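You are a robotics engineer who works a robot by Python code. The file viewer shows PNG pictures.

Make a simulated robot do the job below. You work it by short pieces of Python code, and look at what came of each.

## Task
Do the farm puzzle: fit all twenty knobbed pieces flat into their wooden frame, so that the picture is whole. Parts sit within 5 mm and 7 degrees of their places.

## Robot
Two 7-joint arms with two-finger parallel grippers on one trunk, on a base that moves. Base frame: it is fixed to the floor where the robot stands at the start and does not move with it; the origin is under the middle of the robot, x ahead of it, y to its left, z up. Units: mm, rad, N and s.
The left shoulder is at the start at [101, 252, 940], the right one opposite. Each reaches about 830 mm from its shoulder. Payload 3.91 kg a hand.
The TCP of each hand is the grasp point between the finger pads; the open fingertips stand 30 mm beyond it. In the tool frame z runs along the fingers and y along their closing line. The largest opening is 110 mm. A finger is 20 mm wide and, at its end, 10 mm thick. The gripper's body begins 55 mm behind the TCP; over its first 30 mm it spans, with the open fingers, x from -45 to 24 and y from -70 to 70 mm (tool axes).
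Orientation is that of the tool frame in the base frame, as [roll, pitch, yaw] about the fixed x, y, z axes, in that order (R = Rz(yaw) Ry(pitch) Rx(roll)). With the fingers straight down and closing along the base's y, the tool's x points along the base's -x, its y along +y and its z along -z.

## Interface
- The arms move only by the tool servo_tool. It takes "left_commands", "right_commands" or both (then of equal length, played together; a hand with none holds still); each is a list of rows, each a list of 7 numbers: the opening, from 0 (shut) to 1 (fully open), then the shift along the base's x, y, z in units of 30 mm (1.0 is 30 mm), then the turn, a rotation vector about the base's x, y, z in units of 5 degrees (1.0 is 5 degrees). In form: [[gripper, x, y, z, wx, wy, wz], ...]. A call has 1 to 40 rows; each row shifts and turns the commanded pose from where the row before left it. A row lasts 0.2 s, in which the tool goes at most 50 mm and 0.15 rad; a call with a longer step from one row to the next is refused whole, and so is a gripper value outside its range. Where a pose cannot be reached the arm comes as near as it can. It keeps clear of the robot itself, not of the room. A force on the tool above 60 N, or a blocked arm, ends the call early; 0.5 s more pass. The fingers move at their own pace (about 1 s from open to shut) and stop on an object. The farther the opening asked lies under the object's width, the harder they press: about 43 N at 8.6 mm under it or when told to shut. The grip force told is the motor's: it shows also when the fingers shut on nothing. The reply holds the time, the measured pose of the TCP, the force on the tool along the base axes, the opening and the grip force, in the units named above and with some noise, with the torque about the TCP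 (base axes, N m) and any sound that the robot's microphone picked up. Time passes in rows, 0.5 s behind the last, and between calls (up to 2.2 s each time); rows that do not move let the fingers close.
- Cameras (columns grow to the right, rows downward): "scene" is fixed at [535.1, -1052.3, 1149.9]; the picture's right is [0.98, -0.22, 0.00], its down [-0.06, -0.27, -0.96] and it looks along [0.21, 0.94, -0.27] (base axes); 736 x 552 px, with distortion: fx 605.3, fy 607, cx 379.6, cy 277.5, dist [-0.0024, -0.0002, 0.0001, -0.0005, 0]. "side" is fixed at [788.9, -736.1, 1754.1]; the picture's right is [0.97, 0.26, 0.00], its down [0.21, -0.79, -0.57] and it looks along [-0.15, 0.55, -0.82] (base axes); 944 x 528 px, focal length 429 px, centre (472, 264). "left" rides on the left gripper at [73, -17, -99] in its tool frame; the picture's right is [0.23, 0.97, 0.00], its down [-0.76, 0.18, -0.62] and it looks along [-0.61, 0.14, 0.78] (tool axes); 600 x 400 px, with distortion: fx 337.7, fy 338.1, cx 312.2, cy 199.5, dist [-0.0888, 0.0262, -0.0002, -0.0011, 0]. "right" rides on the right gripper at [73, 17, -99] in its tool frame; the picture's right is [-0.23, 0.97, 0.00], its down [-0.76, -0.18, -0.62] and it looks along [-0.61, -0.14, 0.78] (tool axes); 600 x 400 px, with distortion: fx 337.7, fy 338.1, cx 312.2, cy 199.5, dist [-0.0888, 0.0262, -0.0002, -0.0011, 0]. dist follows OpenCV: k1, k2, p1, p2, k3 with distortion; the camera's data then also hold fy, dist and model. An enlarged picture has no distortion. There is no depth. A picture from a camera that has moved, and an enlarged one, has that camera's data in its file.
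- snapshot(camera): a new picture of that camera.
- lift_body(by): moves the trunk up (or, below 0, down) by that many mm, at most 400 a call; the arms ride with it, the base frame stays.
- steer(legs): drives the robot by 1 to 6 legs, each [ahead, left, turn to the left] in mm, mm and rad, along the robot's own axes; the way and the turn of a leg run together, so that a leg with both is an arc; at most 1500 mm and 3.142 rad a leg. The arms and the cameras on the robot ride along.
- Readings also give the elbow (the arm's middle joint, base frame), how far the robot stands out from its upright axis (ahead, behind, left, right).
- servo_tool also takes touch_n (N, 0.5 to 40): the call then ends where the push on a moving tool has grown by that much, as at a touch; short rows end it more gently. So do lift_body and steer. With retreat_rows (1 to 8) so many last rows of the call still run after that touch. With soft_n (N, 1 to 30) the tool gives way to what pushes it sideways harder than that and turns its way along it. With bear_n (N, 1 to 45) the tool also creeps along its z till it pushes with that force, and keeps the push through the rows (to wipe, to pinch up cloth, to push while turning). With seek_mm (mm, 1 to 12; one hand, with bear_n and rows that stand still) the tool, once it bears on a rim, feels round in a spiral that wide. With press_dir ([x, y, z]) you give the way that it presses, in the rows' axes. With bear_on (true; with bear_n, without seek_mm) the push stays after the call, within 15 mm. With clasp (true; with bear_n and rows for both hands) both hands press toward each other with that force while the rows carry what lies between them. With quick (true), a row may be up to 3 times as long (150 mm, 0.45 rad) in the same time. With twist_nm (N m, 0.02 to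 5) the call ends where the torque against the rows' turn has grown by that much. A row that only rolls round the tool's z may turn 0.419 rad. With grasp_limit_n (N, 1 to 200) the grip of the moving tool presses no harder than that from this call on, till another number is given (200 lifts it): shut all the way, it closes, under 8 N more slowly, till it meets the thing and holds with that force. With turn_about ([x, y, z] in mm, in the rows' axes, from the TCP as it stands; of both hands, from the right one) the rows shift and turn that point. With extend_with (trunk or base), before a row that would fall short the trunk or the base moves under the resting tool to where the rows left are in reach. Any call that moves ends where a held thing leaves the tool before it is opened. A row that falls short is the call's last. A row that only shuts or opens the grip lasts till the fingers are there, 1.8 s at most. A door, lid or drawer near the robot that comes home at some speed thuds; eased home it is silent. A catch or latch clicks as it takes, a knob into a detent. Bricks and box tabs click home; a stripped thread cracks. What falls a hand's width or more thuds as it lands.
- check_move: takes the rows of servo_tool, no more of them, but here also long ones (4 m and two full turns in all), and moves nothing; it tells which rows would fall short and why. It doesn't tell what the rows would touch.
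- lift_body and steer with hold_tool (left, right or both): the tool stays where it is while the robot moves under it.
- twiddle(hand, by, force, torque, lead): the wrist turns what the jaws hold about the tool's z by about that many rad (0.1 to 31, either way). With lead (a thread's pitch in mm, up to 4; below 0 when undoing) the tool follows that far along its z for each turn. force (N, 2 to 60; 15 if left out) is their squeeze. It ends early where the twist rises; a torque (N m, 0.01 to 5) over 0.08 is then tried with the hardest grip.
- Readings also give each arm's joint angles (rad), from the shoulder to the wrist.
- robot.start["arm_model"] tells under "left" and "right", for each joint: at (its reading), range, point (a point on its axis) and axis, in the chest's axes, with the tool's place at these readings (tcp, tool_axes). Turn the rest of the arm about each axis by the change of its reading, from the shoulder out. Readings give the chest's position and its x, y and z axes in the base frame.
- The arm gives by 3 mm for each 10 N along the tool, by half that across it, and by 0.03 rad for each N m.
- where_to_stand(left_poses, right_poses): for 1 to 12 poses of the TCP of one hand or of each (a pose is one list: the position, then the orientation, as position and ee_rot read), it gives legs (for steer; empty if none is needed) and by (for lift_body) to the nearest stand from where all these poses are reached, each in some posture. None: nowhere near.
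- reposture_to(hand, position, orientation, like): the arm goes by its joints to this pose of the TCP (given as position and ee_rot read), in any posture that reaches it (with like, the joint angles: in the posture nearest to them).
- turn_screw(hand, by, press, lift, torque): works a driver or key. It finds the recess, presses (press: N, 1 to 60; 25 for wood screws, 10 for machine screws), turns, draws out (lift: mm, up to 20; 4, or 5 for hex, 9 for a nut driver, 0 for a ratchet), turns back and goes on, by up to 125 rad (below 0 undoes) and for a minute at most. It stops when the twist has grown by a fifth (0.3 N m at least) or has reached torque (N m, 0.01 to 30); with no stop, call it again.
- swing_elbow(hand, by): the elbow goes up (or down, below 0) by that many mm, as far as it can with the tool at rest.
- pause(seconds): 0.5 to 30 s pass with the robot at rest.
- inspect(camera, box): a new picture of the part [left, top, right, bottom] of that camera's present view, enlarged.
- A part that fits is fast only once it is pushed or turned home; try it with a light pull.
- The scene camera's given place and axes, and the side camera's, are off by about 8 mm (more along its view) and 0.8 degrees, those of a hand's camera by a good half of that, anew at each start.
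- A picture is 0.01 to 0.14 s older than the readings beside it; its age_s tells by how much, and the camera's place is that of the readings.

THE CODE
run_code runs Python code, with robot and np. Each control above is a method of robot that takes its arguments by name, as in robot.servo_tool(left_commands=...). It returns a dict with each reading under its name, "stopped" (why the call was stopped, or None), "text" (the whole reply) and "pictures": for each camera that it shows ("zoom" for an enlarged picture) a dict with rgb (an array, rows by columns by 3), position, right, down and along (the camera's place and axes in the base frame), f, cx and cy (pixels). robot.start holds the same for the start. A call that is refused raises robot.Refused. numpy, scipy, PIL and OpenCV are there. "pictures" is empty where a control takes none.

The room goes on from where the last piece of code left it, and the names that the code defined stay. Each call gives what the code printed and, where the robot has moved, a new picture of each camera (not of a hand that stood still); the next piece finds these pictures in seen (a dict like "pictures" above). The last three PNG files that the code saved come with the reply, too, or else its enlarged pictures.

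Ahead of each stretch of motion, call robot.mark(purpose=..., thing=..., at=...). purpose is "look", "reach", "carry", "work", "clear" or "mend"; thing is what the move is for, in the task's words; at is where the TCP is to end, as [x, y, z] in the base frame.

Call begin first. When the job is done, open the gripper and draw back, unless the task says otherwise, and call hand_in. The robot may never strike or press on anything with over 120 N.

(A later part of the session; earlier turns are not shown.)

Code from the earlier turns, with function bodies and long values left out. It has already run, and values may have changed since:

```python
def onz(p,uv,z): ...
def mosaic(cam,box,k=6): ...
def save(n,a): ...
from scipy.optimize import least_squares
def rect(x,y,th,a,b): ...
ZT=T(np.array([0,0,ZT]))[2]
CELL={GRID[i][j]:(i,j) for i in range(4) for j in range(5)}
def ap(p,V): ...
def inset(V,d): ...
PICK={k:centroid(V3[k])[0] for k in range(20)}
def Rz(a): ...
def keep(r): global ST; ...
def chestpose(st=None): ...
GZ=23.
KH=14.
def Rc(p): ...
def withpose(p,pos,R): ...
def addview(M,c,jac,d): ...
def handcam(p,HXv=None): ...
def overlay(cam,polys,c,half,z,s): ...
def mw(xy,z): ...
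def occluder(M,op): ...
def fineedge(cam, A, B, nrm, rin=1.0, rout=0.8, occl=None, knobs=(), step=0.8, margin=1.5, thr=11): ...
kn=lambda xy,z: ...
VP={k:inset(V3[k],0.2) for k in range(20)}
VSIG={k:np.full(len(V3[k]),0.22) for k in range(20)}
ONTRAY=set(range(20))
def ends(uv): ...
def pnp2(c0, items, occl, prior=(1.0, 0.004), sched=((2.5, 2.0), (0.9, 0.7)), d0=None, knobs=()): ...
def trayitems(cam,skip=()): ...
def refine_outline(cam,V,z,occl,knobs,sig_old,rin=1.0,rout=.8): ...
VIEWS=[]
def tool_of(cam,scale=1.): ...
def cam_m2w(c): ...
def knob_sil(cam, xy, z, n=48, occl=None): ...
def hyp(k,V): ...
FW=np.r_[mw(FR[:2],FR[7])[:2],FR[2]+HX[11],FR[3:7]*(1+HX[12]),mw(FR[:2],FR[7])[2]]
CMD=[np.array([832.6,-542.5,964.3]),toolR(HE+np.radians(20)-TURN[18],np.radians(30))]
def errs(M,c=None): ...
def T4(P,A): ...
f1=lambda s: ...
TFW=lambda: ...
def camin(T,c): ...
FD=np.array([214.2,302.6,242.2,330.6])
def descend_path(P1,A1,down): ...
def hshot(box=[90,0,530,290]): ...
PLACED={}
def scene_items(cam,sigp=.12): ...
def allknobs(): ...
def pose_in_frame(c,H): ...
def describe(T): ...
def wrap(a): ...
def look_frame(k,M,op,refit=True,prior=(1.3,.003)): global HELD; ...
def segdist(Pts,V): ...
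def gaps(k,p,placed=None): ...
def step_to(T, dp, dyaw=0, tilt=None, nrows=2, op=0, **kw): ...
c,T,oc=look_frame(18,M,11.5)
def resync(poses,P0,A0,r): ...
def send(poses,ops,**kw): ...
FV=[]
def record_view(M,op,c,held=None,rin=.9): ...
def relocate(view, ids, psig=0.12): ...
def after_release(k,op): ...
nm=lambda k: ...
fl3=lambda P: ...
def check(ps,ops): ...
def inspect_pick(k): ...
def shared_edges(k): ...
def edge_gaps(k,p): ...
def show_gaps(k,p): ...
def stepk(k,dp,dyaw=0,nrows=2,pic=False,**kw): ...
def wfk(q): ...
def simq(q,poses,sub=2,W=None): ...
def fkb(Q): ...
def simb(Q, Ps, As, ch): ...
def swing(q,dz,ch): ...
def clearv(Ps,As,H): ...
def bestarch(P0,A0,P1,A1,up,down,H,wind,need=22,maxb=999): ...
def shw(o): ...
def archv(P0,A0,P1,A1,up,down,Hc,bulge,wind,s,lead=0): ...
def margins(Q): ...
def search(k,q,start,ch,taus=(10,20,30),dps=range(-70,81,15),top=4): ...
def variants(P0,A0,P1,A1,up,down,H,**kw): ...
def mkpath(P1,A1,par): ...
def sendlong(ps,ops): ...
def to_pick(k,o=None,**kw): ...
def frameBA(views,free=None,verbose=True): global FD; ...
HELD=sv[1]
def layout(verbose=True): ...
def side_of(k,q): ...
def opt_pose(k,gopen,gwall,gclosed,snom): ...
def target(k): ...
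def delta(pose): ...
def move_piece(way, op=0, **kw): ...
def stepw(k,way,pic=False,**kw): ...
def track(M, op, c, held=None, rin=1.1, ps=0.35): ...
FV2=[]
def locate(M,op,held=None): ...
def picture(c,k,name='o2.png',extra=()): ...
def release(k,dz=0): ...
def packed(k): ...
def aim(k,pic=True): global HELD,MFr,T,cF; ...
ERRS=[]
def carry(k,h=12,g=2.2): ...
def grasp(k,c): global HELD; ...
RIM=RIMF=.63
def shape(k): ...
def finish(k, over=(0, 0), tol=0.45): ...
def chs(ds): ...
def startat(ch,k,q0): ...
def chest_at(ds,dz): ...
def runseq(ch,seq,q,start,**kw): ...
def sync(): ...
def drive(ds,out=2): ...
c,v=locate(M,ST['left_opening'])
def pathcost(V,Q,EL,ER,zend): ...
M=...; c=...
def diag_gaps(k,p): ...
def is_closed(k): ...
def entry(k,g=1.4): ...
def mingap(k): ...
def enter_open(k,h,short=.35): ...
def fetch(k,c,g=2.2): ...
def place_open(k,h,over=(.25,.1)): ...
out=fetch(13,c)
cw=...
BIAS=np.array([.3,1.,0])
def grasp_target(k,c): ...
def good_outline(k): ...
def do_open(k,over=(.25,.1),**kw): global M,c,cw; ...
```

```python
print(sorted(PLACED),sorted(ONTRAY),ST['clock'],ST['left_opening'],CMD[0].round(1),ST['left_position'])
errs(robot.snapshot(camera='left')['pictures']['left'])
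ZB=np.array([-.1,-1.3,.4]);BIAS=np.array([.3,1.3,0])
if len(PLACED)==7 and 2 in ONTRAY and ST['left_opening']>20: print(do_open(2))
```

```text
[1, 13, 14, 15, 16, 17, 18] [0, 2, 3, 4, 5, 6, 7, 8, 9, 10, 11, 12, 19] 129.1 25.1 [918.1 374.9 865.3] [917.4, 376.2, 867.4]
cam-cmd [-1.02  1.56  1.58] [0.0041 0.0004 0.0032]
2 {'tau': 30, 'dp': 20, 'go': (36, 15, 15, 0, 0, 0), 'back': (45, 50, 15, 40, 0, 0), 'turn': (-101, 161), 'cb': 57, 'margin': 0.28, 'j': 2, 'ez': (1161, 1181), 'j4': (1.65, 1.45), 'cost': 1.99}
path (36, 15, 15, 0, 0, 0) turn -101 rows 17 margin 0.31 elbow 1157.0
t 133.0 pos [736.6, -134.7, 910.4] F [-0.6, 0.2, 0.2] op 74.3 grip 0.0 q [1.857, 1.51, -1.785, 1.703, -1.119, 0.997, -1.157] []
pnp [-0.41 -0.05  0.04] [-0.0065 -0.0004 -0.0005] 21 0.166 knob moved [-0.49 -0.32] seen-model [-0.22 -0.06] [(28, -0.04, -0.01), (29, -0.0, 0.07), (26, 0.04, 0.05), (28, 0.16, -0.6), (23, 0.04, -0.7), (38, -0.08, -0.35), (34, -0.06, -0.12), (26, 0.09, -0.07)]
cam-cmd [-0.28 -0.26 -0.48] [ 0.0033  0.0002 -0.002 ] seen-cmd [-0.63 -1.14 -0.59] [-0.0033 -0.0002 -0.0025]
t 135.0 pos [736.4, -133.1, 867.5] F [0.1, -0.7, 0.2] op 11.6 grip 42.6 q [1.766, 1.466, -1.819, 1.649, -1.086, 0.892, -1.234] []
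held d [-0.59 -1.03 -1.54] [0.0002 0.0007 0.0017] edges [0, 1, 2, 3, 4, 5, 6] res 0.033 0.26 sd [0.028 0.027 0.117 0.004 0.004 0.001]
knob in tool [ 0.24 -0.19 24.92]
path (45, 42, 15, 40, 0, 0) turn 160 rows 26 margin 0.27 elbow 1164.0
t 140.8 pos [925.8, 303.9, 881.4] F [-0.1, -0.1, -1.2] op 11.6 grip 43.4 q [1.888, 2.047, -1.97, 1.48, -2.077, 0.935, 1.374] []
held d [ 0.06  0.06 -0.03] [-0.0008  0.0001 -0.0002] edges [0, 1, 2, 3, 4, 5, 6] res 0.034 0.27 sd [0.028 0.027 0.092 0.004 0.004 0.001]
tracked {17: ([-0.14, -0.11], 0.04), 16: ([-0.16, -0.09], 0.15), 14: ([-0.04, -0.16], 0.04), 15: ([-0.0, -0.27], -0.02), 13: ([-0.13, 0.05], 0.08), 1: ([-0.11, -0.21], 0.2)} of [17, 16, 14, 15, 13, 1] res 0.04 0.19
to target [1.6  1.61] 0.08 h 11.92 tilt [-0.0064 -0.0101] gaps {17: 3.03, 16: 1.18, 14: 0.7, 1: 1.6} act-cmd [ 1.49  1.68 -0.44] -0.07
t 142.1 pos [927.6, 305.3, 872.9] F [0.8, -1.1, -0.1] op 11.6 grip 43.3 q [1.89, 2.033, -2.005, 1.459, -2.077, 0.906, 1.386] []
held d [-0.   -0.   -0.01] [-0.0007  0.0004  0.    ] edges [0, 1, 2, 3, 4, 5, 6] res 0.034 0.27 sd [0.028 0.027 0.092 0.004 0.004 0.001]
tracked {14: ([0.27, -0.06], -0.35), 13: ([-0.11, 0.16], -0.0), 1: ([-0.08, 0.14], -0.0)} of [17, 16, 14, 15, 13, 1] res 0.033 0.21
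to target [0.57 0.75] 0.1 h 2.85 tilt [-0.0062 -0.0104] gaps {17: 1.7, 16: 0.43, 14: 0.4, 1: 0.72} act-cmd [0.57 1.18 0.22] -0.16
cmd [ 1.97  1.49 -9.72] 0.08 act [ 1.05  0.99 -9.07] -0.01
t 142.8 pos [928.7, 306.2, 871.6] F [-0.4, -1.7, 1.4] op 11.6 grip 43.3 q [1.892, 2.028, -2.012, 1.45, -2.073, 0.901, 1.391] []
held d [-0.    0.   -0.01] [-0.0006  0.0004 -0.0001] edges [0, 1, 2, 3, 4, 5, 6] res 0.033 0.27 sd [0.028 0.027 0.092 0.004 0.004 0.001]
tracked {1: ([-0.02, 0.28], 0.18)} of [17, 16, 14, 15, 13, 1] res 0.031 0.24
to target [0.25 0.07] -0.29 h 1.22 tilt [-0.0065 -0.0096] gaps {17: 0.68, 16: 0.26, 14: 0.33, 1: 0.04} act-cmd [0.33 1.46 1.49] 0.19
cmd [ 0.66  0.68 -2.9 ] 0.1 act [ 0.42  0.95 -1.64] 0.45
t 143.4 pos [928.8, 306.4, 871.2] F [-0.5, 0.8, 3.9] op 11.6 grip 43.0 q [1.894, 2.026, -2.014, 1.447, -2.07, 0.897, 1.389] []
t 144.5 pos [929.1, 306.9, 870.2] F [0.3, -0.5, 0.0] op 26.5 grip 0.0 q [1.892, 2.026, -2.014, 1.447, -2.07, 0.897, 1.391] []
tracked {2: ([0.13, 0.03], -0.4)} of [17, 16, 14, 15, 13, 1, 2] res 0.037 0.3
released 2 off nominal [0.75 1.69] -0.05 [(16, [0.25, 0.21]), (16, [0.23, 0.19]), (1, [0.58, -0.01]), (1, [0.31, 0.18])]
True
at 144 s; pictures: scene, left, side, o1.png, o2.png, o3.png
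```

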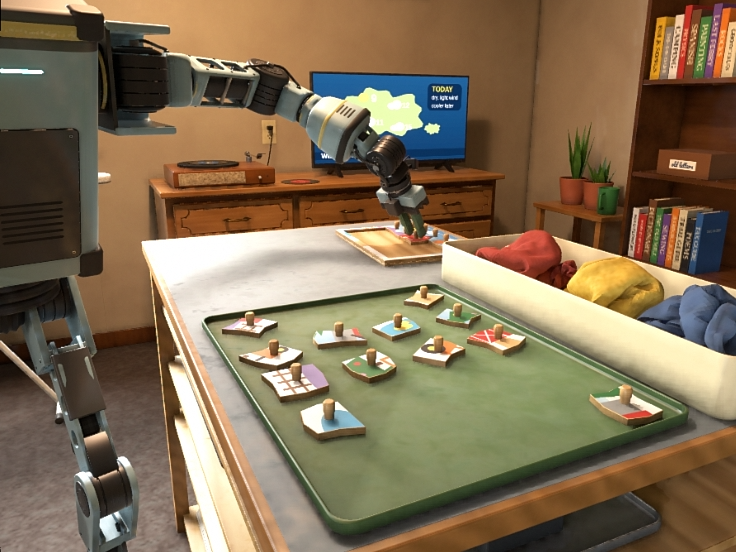

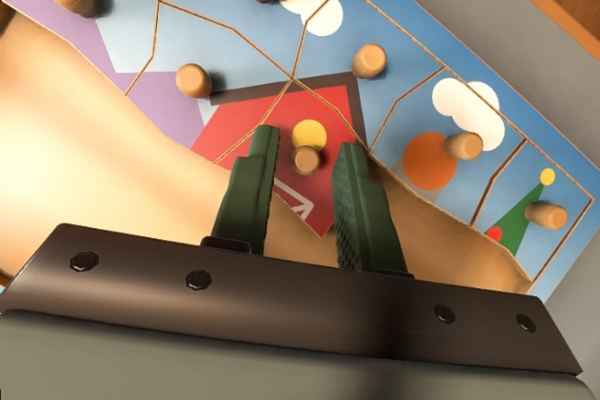

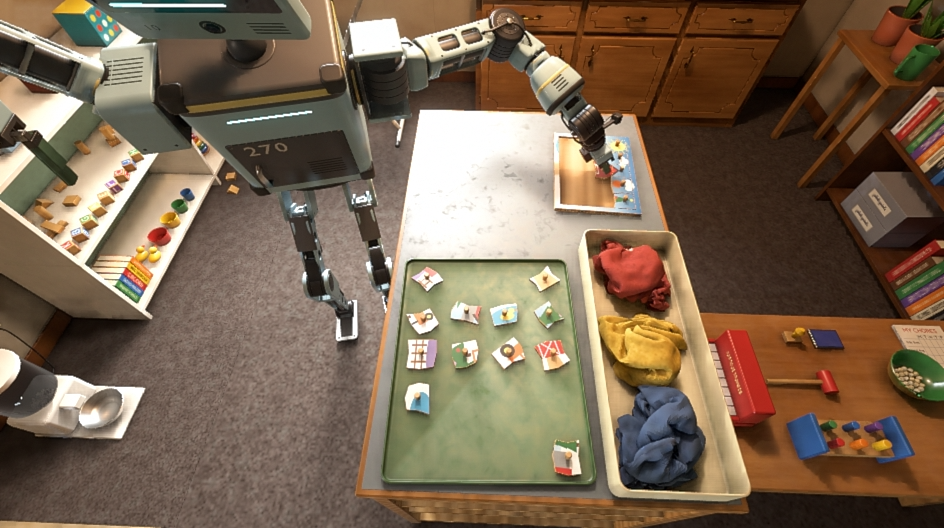

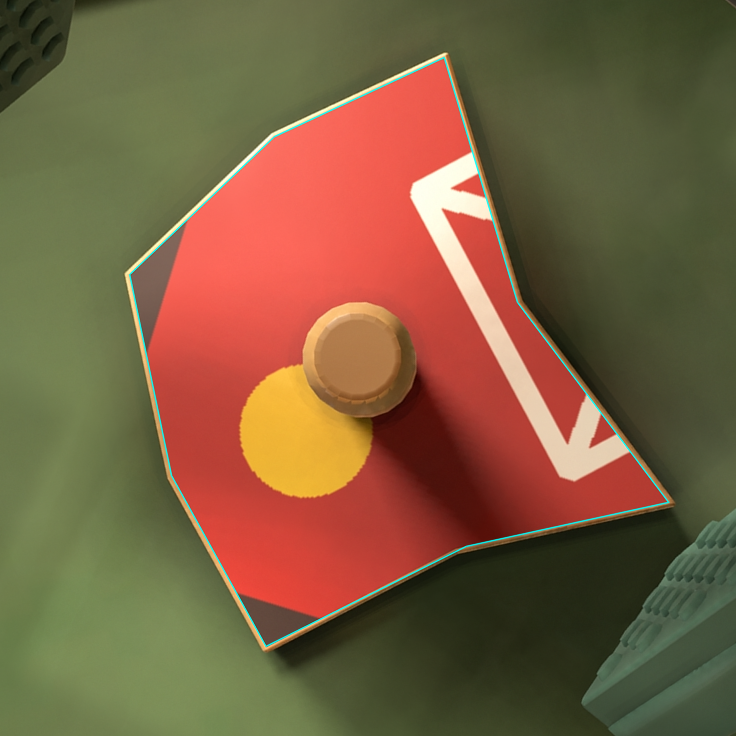

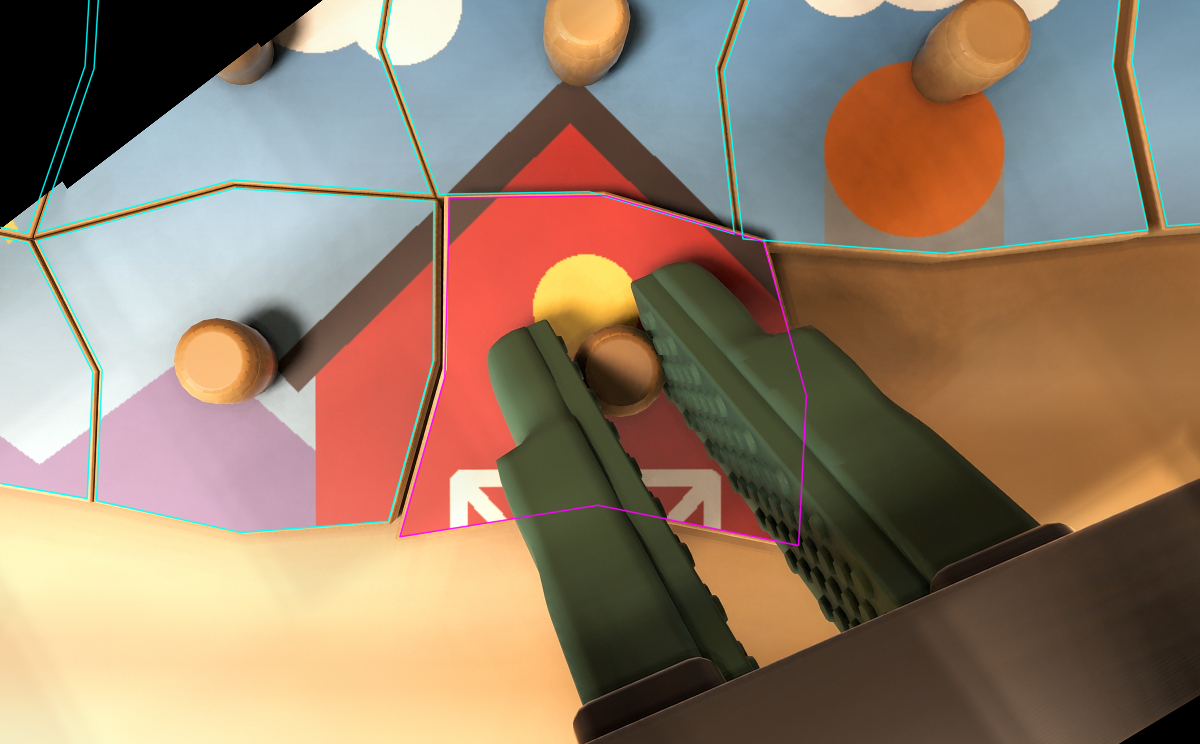

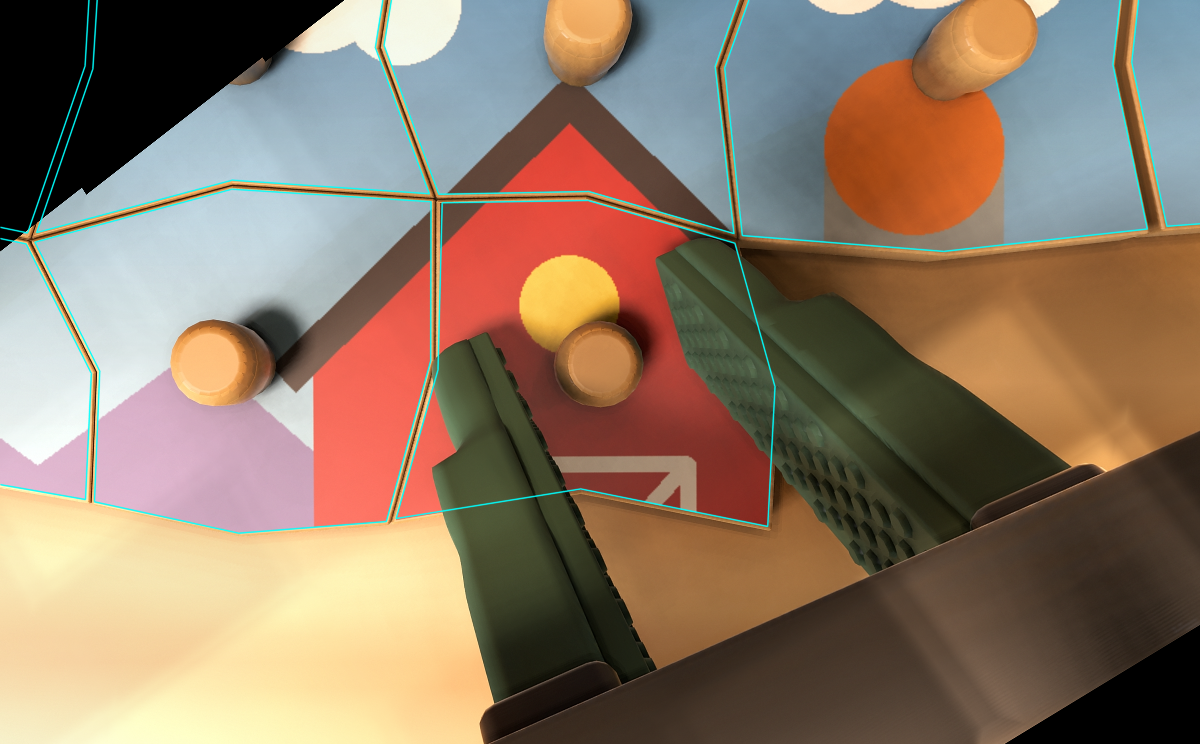

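```python
ok=do_open(5,taus=(0,10,20,30),dps=range(-80,81,20));print(ok)
```

```text
5 {'tau': 30, 'dp': 20, 'go': (36, 15, 15, 0, 0, 0), 'back': (45, 50, 65, 0, 0, 0), 'turn': (-99, 100), 'cb': 202, 'margin': 0.24, 'j': 4, 'ez': (1141, 1168), 'j4': (2.01, 1.48), 'cost': 1.64}
path (36, 15, 15, 0, 0, 0) turn -99 rows 18 margin 0.24 elbow 1157.0
t 148.3 pos [651.6, -253.0, 910.4] F [0.4, 0.2, -0.4] op 73.7 grip 0.0 q [1.796, 1.216, -1.742, 2.063, -2.222, 0.99, 0.993] []
pnp [-1.38  0.46  1.49] [-0.0029 -0.0026  0.0004] 28 0.203 knob moved [0.27 0.85] seen-model [0.06 0.06] [(23, -0.08, 0.22), (38, -0.27, 0.01), (39, -0.36, 0.07), (25, 0.55, -0.12), (10, -0.17, 0.15), (30, -0.21, -0.66), (34, -0.17, 0.29), (27, 0.62, 0.65)]
cam-cmd [ 0.43 -2.63 -0.46] [ 0.0003 -0.0016 -0.0029] seen-cmd [-0.61 -2.55  0.95] [-0.0025 -0.0043 -0.0025]
t 150.4 pos [652.3, -248.9, 867.8] F [-0.2, -0.7, 0.5] op 11.5 grip 42.9 q [1.696, 1.196, -1.759, 2.012, -2.327, 0.908, 1.037] []
held d [ 0.13 -0.27 -1.5 ] [ 0.0005 -0.0014 -0.0008] edges [0, 1, 2, 3, 4, 5, 6] res 0.015 0.04 sd [0.033 0.023 0.121 0.004 0.003 0.001]
knob in tool [-0.49  0.01 24.45]
path (45, 42, 65, 0, 0, 0) turn 99 rows 19 margin 0.25 elbow 1143.0
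t 154.7 pos [934.3, 243.6, 880.4] F [0.3, -1.2, 0.3] op 11.5 grip 43.0 q [1.936, 1.946, -1.991, 1.506, -2.121, 1.025, 1.492] []
held d [-0.01  0.02  0.02] [-0.0003 -0.0009 -0.0003] edges [0, 1, 2, 3, 4, 5, 6] res 0.014 0.05 sd [0.033 0.023 0.094 0.004 0.003 0.001]
tracked {16: ([0.17, 0.18], -0.08), 14: ([0.06, 0.19], -0.12), 15: ([0.02, 0.2], 0.01), 1: ([0.51, 0.03], -0.15), 2: ([0.17, 0.19], 0.09)} of [16, 14, 15, 1, 2] res 0.047 0.65
to target [1.32 1.59] 0.01 h 10.1 tilt [-0.0018 -0.0043] gaps {16: 2.6, 14: 1.34, 15: 1.71, 2: 1.32} act-cmd [ 1.28  2.57 -2.31] -0.06
t 155.9 pos [936.6, 244.4, 874.6] F [-0.4, -0.3, -0.3] op 11.5 grip 43.0 q [1.934, 1.934, -2.012, 1.489, -2.117, 1.0, 1.499] []
held d [-0.01  0.    0.01] [-0.0003 -0.0005 -0.    ] edges [0, 1, 2, 3, 4, 5, 6] res 0.013 0.05 sd [0.033 0.023 0.094 0.004 0.003 0.001]
tracked {} of [16, 14, 15, 1, 2] res 0.029 0.31
to target [-0.06  1.22] 0.08 h 3.93 tilt [-0.0012 -0.0041] gaps {16: 1.55, 14: -0.02, 15: 0.59, 2: 1.25} act-cmd [ 1.23  0.99 -0.59] -0.09
cmd [ 1.56  2.   -7.9 ] 0.01 act [ 1.52  0.41 -6.17] -0.02
t 156.7 pos [935.6, 245.5, 870.3] F [0.4, -0.5, 0.6] op 11.5 grip 42.9 q [1.932, 1.93, -2.023, 1.484, -2.115, 0.991, 1.504] []
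held d [-0.    0.01 -0.  ] [-0.0003 -0.0004  0.    ] edges [0, 1, 2, 3, 4, 5, 6] res 0.013 0.04 sd [0.033 0.023 0.094 0.004 0.003 0.001]
tracked {2: ([-0.06, 0.05], -0.2)} of [16, 14, 15, 1, 2] res 0.03 0.32
to target [-0.12  0.01] 0.05 h 0.34 tilt [-0.0009 -0.005 ] gaps {16: 0.25, 14: -0.0, 15: 1.85, 2: 0.08} act-cmd [ 1.38  1.25 -0.21] -0.13
cmd [ 0.    1.06 -3.98] 0.08 act [ 0.15  1.32 -3.59] 0.03
t 157.3 pos [935.5, 245.7, 870.3] F [0.2, 0.9, 0.7] op 26.4 grip 0.1 q [1.932, 1.93, -2.023, 1.484, -2.117, 0.991, 1.504] []
tracked {5: ([-0.13, -0.08], 0.12)} of [16, 14, 15, 1, 2, 5] res 0.029 0.31
released 5 off nominal [0.83 2.43] 0.06 [(14, [0.1, 0.18]), (14, [0.13, 0.25]), (2, [0.29, 0.28]), (2, [0.25, 0.26])]
True
at 157 s; pictures: scene, left, side, o1.png, o2.png, o3.png
```

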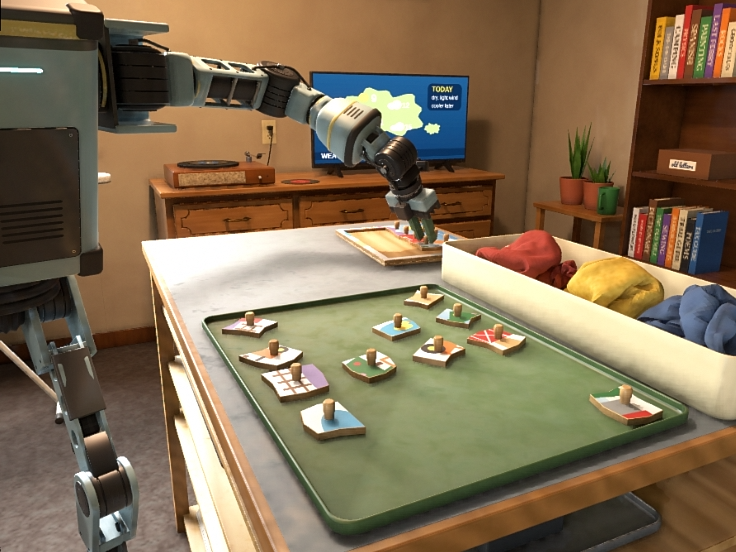

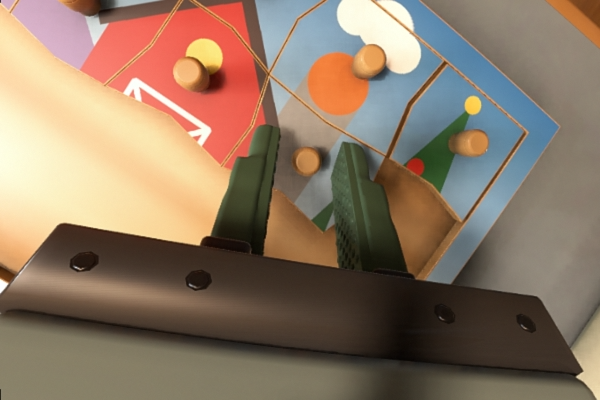

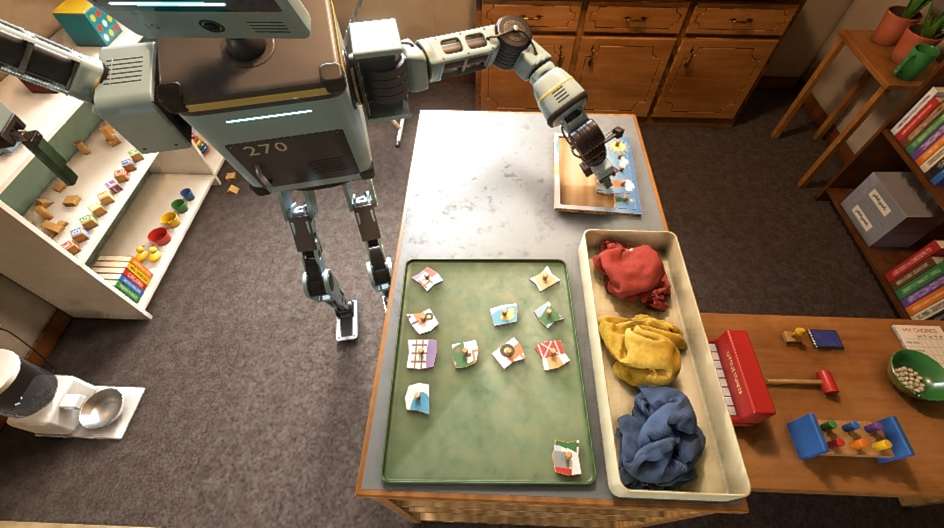

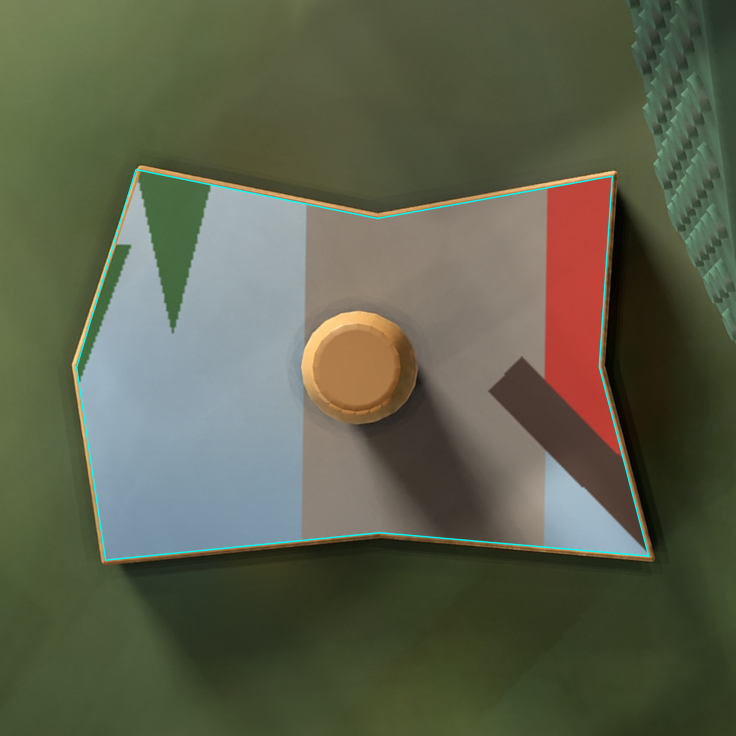

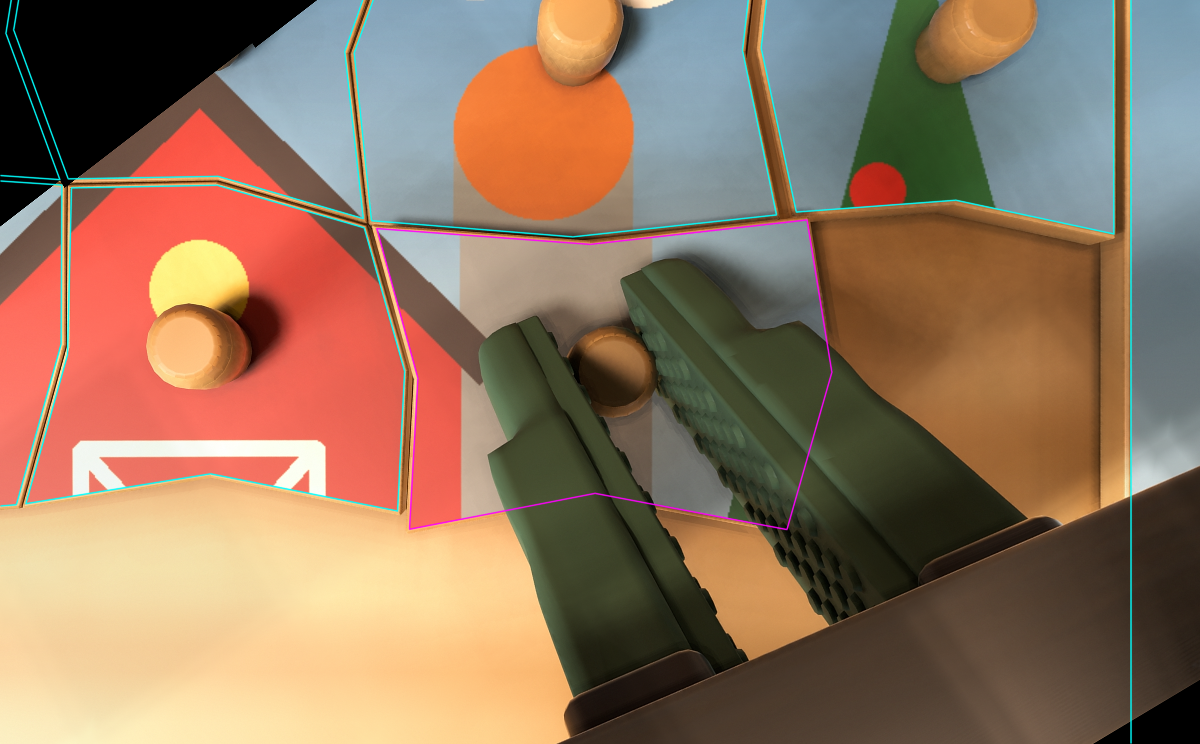

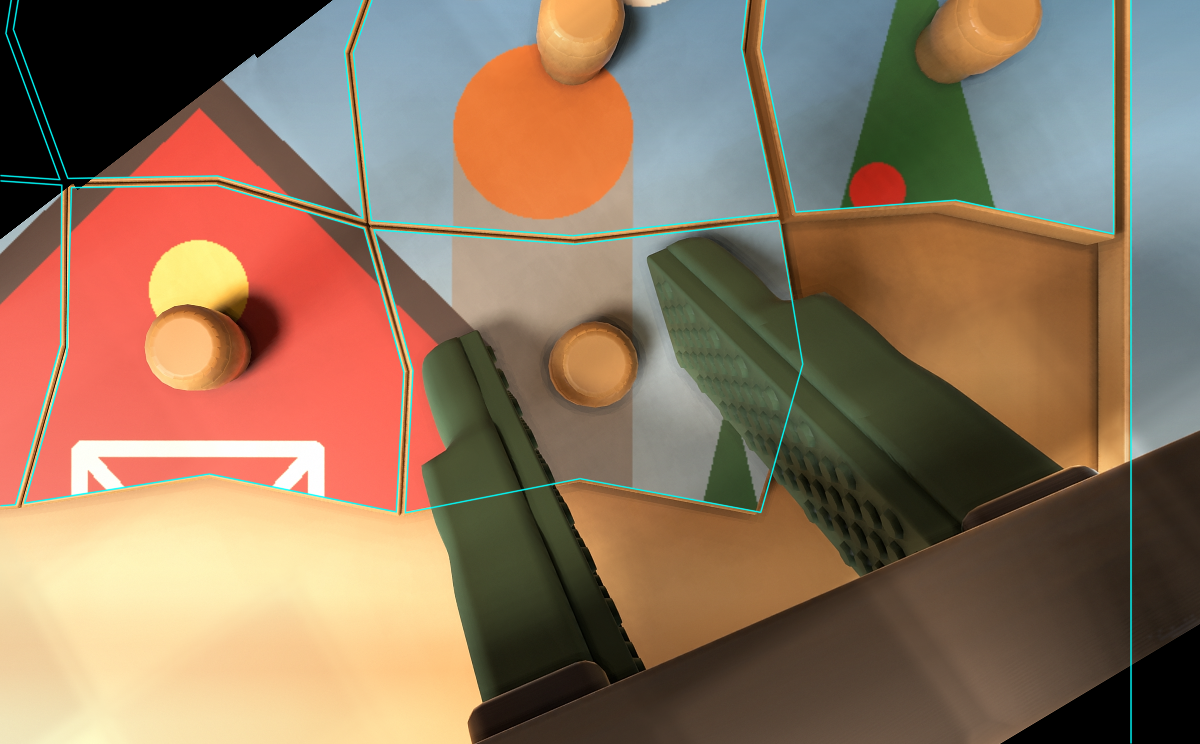

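```python
k=7
os_=search(k,ST['left_joint angles'],(CMD[0].copy(),CMD[1].copy()),chestpose(),taus=(0,15,30),dps=range(-80,81,20),top=6)
for o in os_: print(shw(o))
```

```text
{'tau': 30, 'dp': 80, 'go': (36, 15, 40, 40, 0, 0), 'back': (85, 50, 140, -60, 0, 0), 'turn': (-78, 138), 'cb': 25, 'margin': 0.21, 'j': 6, 'ez': (1153, 1156), 'j4': (1.57, 0.87), 'cost': 2.41}
{'tau': 30, 'dp': 80, 'go': (36, 15, 40, 40, 0, 0), 'back': (85, 50, 140, -120, 0, 0), 'turn': (-78, 138), 'cb': 25, 'margin': 0.27, 'j': 6, 'ez': (1153, 1155), 'j4': (1.57, 0.87), 'cost': 2.41}
{'tau': 30, 'dp': 80, 'go': (36, 15, 90, 0, 0, 0), 'back': (85, 50, 140, -60, 0, 0), 'turn': (-78, 138), 'cb': 25, 'margin': 0.21, 'j': 6, 'ez': (1148, 1154), 'j4': (1.57, 0.87), 'cost': 2.44}
{'tau': 30, 'dp': 80, 'go': (36, 15, 90, 0, 0, 0), 'back': (85, 50, 140, -120, 0, 0), 'turn': (-78, 138), 'cb': 25, 'margin': 0.26, 'j': 6, 'ez': (1148, 1154), 'j4': (1.57, 0.87), 'cost': 2.44}
{'tau': 30, 'dp': 80, 'go': (36, 15, 40, 40, 0, 0), 'back': (85, 50, 140, 0, 0, -0.9), 'turn': (-78, 138), 'cb': 25, 'margin': 0.27, 'j': 6, 'ez': (1153, 1158), 'j4': (1.57, 0.87), 'cost': 2.52}
{'tau': 30, 'dp': 80, 'go': (36, 15, 40, 40, 0, 0), 'back': (85, 50, 140, 40, 0, -0.9), 'turn': (-78, 138), 'cb': 25, 'margin': 0.24, 'j': 6, 'ez': (1153, 1158), 'j4': (1.57, 0.87), 'cost': 2.52}
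at 157 s; pictures: none, as the robot has not moved
```

```python
ok=to_pick(7,os_[1])
if ok:
    M,c=inspect_pick(7);print(good_outline(7))
```

```text
7 {'tau': 30, 'dp': 80, 'go': (36, 15, 40, 40, 0, 0), 'back': (85, 50, 140, -120, 0, 0), 'turn': (-78, 138), 'cb': 25, 'margin': 0.27, 'j': 6, 'ez': (1153, 1155), 'j4': (1.57, 0.87), 'cost': 2.41}
path (36, 15, 40, 40, 0, 0) turn -78 rows 15 margin 0.49 elbow 1166.0
t 160.9 pos [841.9, -208.3, 912.8] F [0.4, -0.2, 0.2] op 74.1 grip 0.1 q [1.869, 1.304, -1.777, 1.625, -2.005, 0.892, 0.824] []
pnp [-1.3  -1.38 -0.1 ] [-0.0018 -0.002   0.0013] 21 0.154 knob moved [0.28 0.03] seen-model [ 0.14 -0.18] [(32, -0.16, 0.66), (29, 0.32, 0.0), (28, 0.03, 0.19), (0, 0.0, 0.0), (31, 0.32, 0.03), (33, 0.33, -0.25), (54, -0.52, 0.04)]
cam-cmd [2.1  1.98 2.44] [ 0.0038 -0.0016 -0.0005] seen-cmd [1.07 0.34 2.29] [ 0.0019 -0.0037  0.0008]
True
at 161 s; pictures: scene, left, side, o1.png
```

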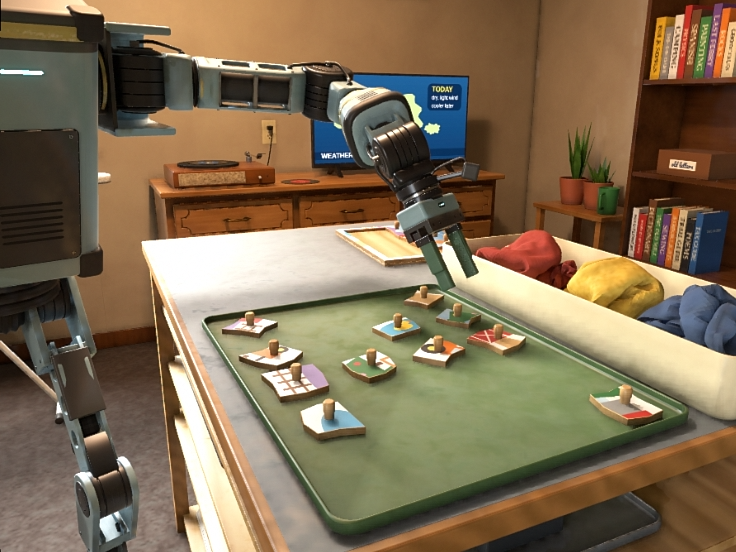

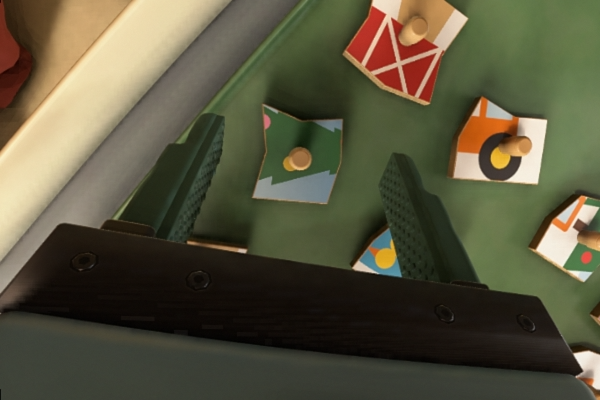

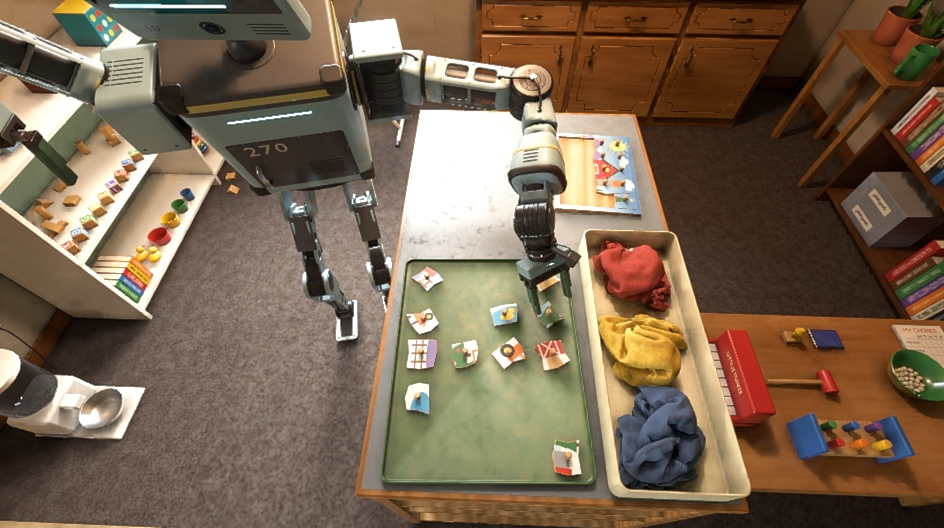

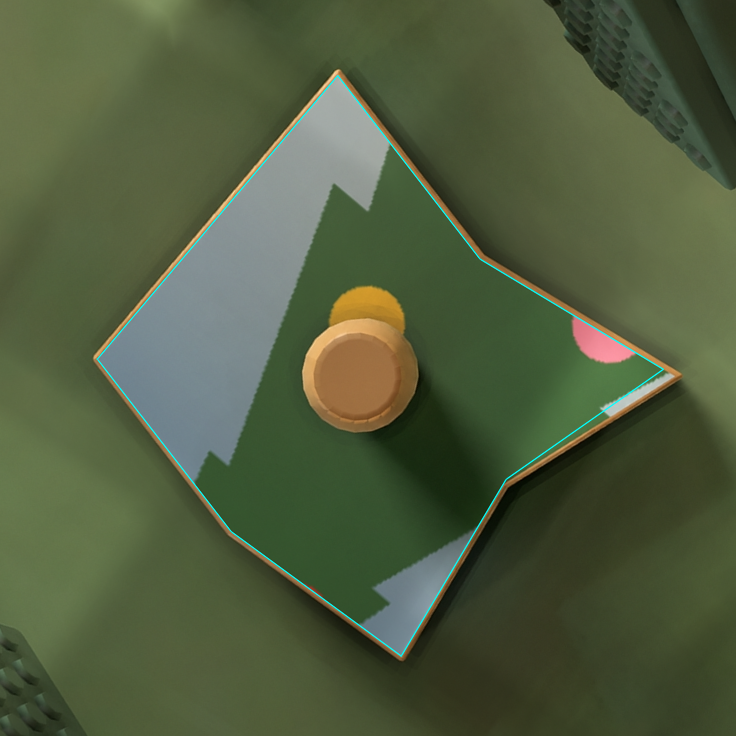

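```python
oc=occluder(M,ST['left_opening'])
V=VP[7].copy();V[4]+=np.array([1.35,-0.55])
sg=VSIG[7].copy()
for it in range(2):
    V,sg2,rep=refine_outline(c,V,ZT,oc,kn(PICK[7],ZT),np.maximum(sg,.22));print(rep)
print((V-VP[7]).round(2),sg2)
save('o1.png',overlay(c,[(V,ZT,(0,255,255))],np.array([880,-225]),(20,20),ZT,22))
```

```text
[(31, -0.0, 0.01), (31, 0.01, 0.01), (29, 0.0, 0.01), (27, 0.33, 0.02), (32, -0.1, 0.11), (33, 0.01, -0.01), (53, -0.01, 0.0)]
[(31, -0.0, 0.0), (30, -0.0, -0.01), (28, 0.0, 0.0), (28, 0.01, -0.0), (32, -0.0, 0.0), (33, -0.0, -0.0), (53, -0.0, -0.0)]
[[ 0.01  0.  ]
 [-0.01  0.  ]
 [-0.01 -0.  ]
 [-0.33 -0.58]
 [ 1.48 -0.88]
 [ 0.02 -0.  ]
 [ 0.01 -0.01]] [0.05 0.05 0.05 0.05 0.05 0.05 0.05]
at 161 s; pictures: o1.png
```

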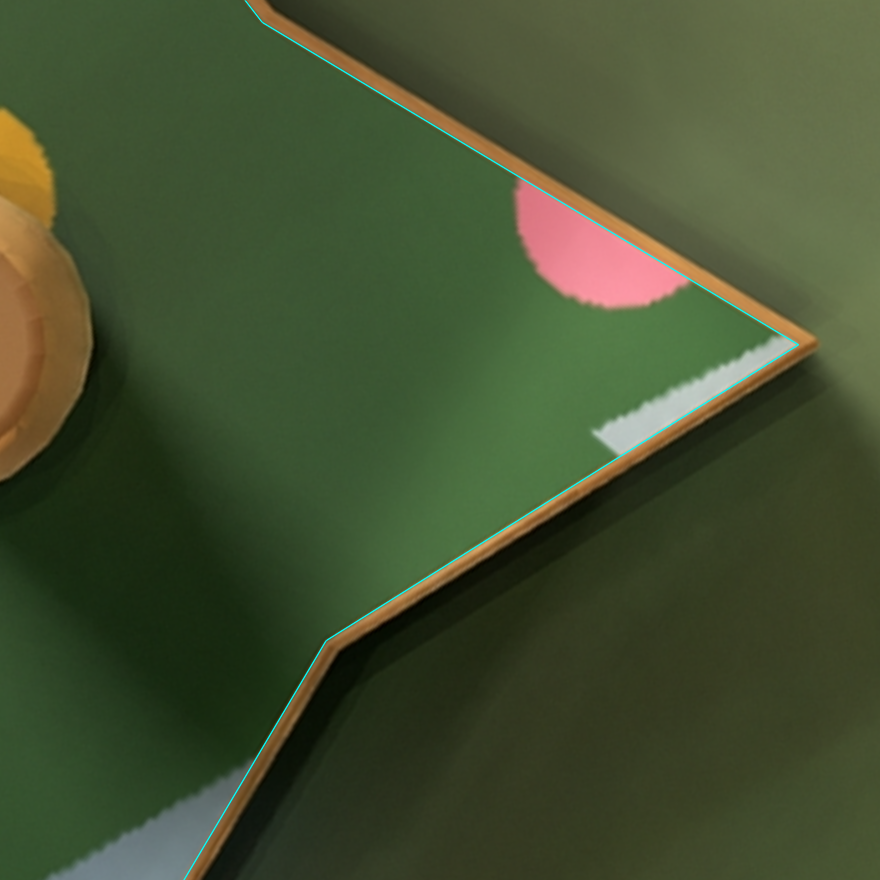

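```python
VP[7]=V;VSIG[7]=sg2;cen=hyp(7,V)['e8'];kx,_q=knob_sil(c,cen,ZT);print((cen-PICK[7]).round(2),(kx-cen).round(2));PICK[7]=cen
def robust_outline(k,c,oc):
    V,sg,rep=refine_outline(c,VP[k],ZT,oc,kn(PICK[k],ZT),VSIG[k])
    for i in range(len(V)):
        L=np.linalg.norm(V[(i+1)%len(V)]-V[i])
        if rep[i][0]*.8>.45*L: continue
        best=None
        for o0,o1 in[(.8,.8),(.3,1.3),(1.3,.3),(-.6,-.6),(0,-1),(-1,0),(1.5,1.5)]:
            A,B=V[i],V[(i+1)%len(V)];tg=(B-A)/L;n=np.array([tg[1],-tg[0]])
            uv=fineedge(c,np.r_[A+o0*n,ZT],np.r_[B+o1*n,ZT],np.r_[n,0],occl=oc,knobs=kn(PICK[k],ZT),rin=1.,rout=.8)
            if len(uv)*.8>.6*L and (best is None or len(uv)>best[0]+3): best=(len(uv),onz(c,ends(uv),ZT)[:,:2])
        if best:
            ln=[(V[j],V[(j+1)%len(V)]-V[j]) for j in range(len(V))];ln[i]=(best[1][0],best[1][1]-best[1][0])
            V=np.array([ln[j-1][0]+np.linalg.solve(np.c_[ln[j-1][1],-ln[j][1]],ln[j][0]-ln[j-1][0])[0]*ln[j-1][1] for j in range(len(V))]);print('edge',i,'refound')
    V,sg,rep2=refine_outline(c,V,ZT,oc,kn(PICK[k],ZT),np.maximum(sg,.22))
    return V,sg,[(b[0],a[1],a[2]) for a,b in zip(rep,rep2)]
def look_tray(k,M,op,add=True):
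    oc=occluder(M,op);c0=handcam(M)
    c,d,n,e,J=pnp2(c0,trayitems(c0),oc,prior=(.8,.003),sched=((2.5,2.),(.9,.7)))
    if add:
        addview(M,c,J,d);VIEWS[-1]['H']=VIEWS[-1]['H']*4+np.diag([1e-3]*3+[1e2]*3)
    V,sg,rep=robust_outline(k,c,oc);VP[k]=V;VSIG[k]=sg
    cen=hyp(k,V)['e8'];kx,q_=knob_sil(c,cen,ZT)
    print('pnp',d[:3].round(2),d[3:].round(4),n,round(e,3),'knob moved',(cen-PICK[k]).round(2),'seen-model',(kx-cen).round(2),rep)
    PICK[k]=cen
    return c
def good_outline(k): return (VSIG[k]<.1).all()
out=fetch(7,c,g=1.8);print(is_closed(7));print(show_gaps(7,describe(T)[0][[0,1,3]]));print('entry',delta(entry(7,1.5)),show_gaps(7,entry(7,1.5)))
```

```text
[ 0.16 -0.19] [-0.02  0.06]
t 162.9 pos [840.9, -209.0, 867.5] F [-0.3, -0.9, 0.3] op 11.4 grip 43.2 q [1.775, 1.262, -1.792, 1.569, -2.061, 0.792, 0.88] []
held d [ 0.16 -0.13 -1.17] [-0.0002  0.0002  0.0002] edges [1, 2, 3, 4, 6] res 0.012 0.03 sd [0.036 0.037 0.146 0.004 0.004 0.001]
knob in tool [-0.41 -0.02 24.12]
Traceback (most recent call last):
  File "code85", line 28, in <module>
    out=fetch(7,c,g=1.8);print(is_closed(7));print(show_gaps(7,describe(T)[0][[0,1,3]]));print('entry',delta(entry(7,1.5)),show_gaps(7,entry(7,1.5)))
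  File "code75", line 34, in fetch
    if not carry(k,g=g): print('CARRY?');return None
           ~~~~~^^^^^^^
  File "code63", line 20, in carry
    Q,EL,ER=simb(np.tile(np.array(ST['left_joint angles'],float),(len(V),1)),np.array([v['Ps'] for v in V]),np.array([v['As'] for v in V]),chestpose());cst,mg=pathcost(V,Q,EL,ER,1070);v=V[int(cst.argmin())]
            ~~~~^^^^^^^^^^^^^^^^^^^^^^^^^^^^^^^^^^^^^^^^^^^^^^^^^^^^^^^^^^^^^^^^^^^^^^^^^^^^^^^^^^^^^^^^^^^^^^^^^^^^^^^^^^^^^^^^^^^^^^^^^^^^^^^^^^^^^^^
  File "code54", line 15, in simb
    for j in range(Ps.shape[1]):
                   ~~~~~~~~^^^
IndexError: tuple index out of range
at 163 s; pictures: scene, left, side, 2709_zoom.png, 2710_zoom.png, 2711_zoom.png
```

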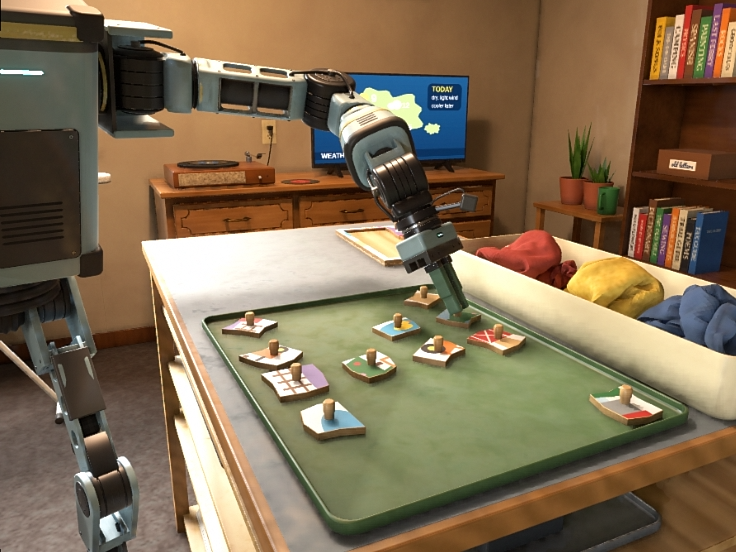

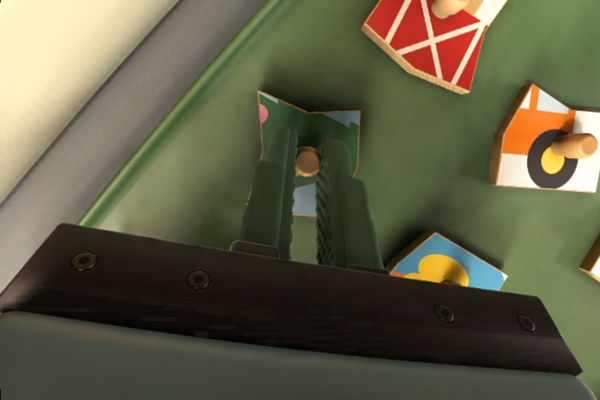

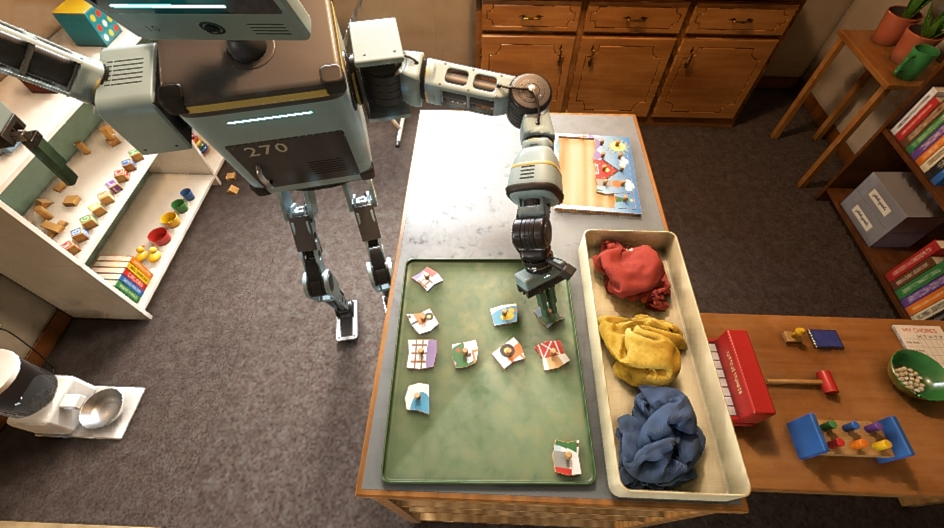

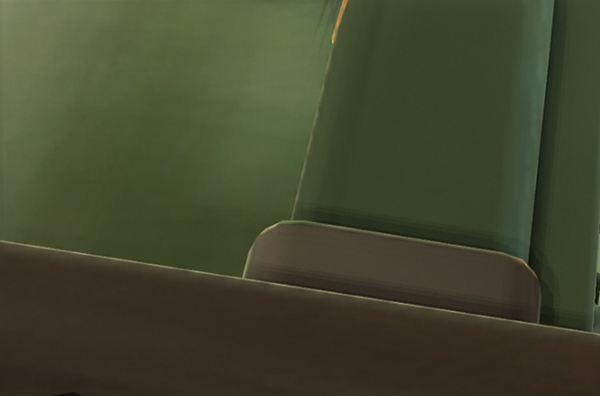

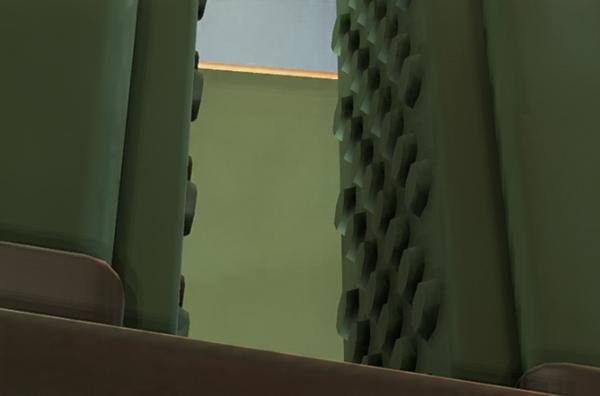

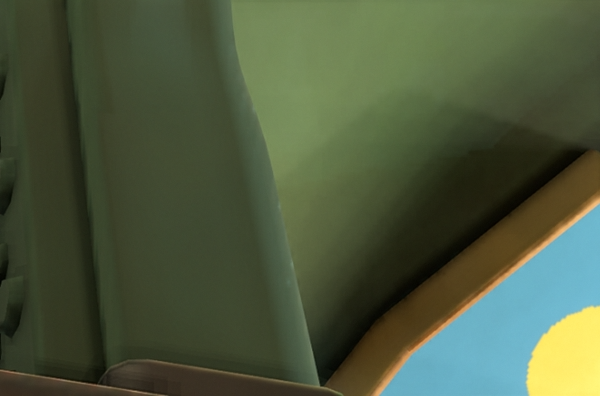

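```python
print(clearv(CMD[0][None],CMD[1][None],None),clearv(CMD[0][None],CMD[1][None],HELD))
```

```text
[24.89076514] [22.45315614]
at 163 s; pictures: none, as the robot has not moved
```

```python
tg=entry(7,1.8);Tt=T4(np.r_[ap(FW[:3],tg[:2]),FW[7]+12]+ZB,Rz(tg[2]+FW[2]))@np.linalg.inv(HELD)
sg_=np.linspace(0,1,41)
for par in[(85,42,140,-120,0),(85,42,140,-60,0),(85,42,140,0,0),(85,42,190,-60,0),(45,42,140,-120,0)]:
    Ps,As,da=archv(CMD[0],CMD[1],Tt[:3,3],Tt[:3,:3],*par,sg_,0);cl=clearv(Ps,As,HELD);print(par,cl.min().round(1),cl.argmin(),cl[:16].round())
```

```text
(85, 42, 140, -120, 0) 22.5 0 [22. 22. 22. 22. 27. 39. 39. 33. 30. 34. 43. 52. 61. 69. 75. 81.]
(85, 42, 140, -60, 0) 22.5 0 [22. 22. 22. 22. 27. 40. 42. 38. 37. 39. 44. 52. 61. 69. 75. 81.]
(85, 42, 140, 0, 0) 22.5 0 [22. 22. 22. 22. 27. 41. 45. 44. 45. 47. 52. 57. 63. 69. 76. 81.]
(85, 42, 190, -60, 0) 22.5 0 [ 22.  22.  22.  22.  31.  46.  45.  47.  53.  62.  73.  85.  97. 108. 117. 125.]
(45, 42, 140, -120, 0) 7.0 9 [22. 22. 22. 22. 22. 18. 14. 19. 19.  7.  7. 18. 28. 37. 45. 52.]
at 163 s; pictures: none, as the robot has not moved
```

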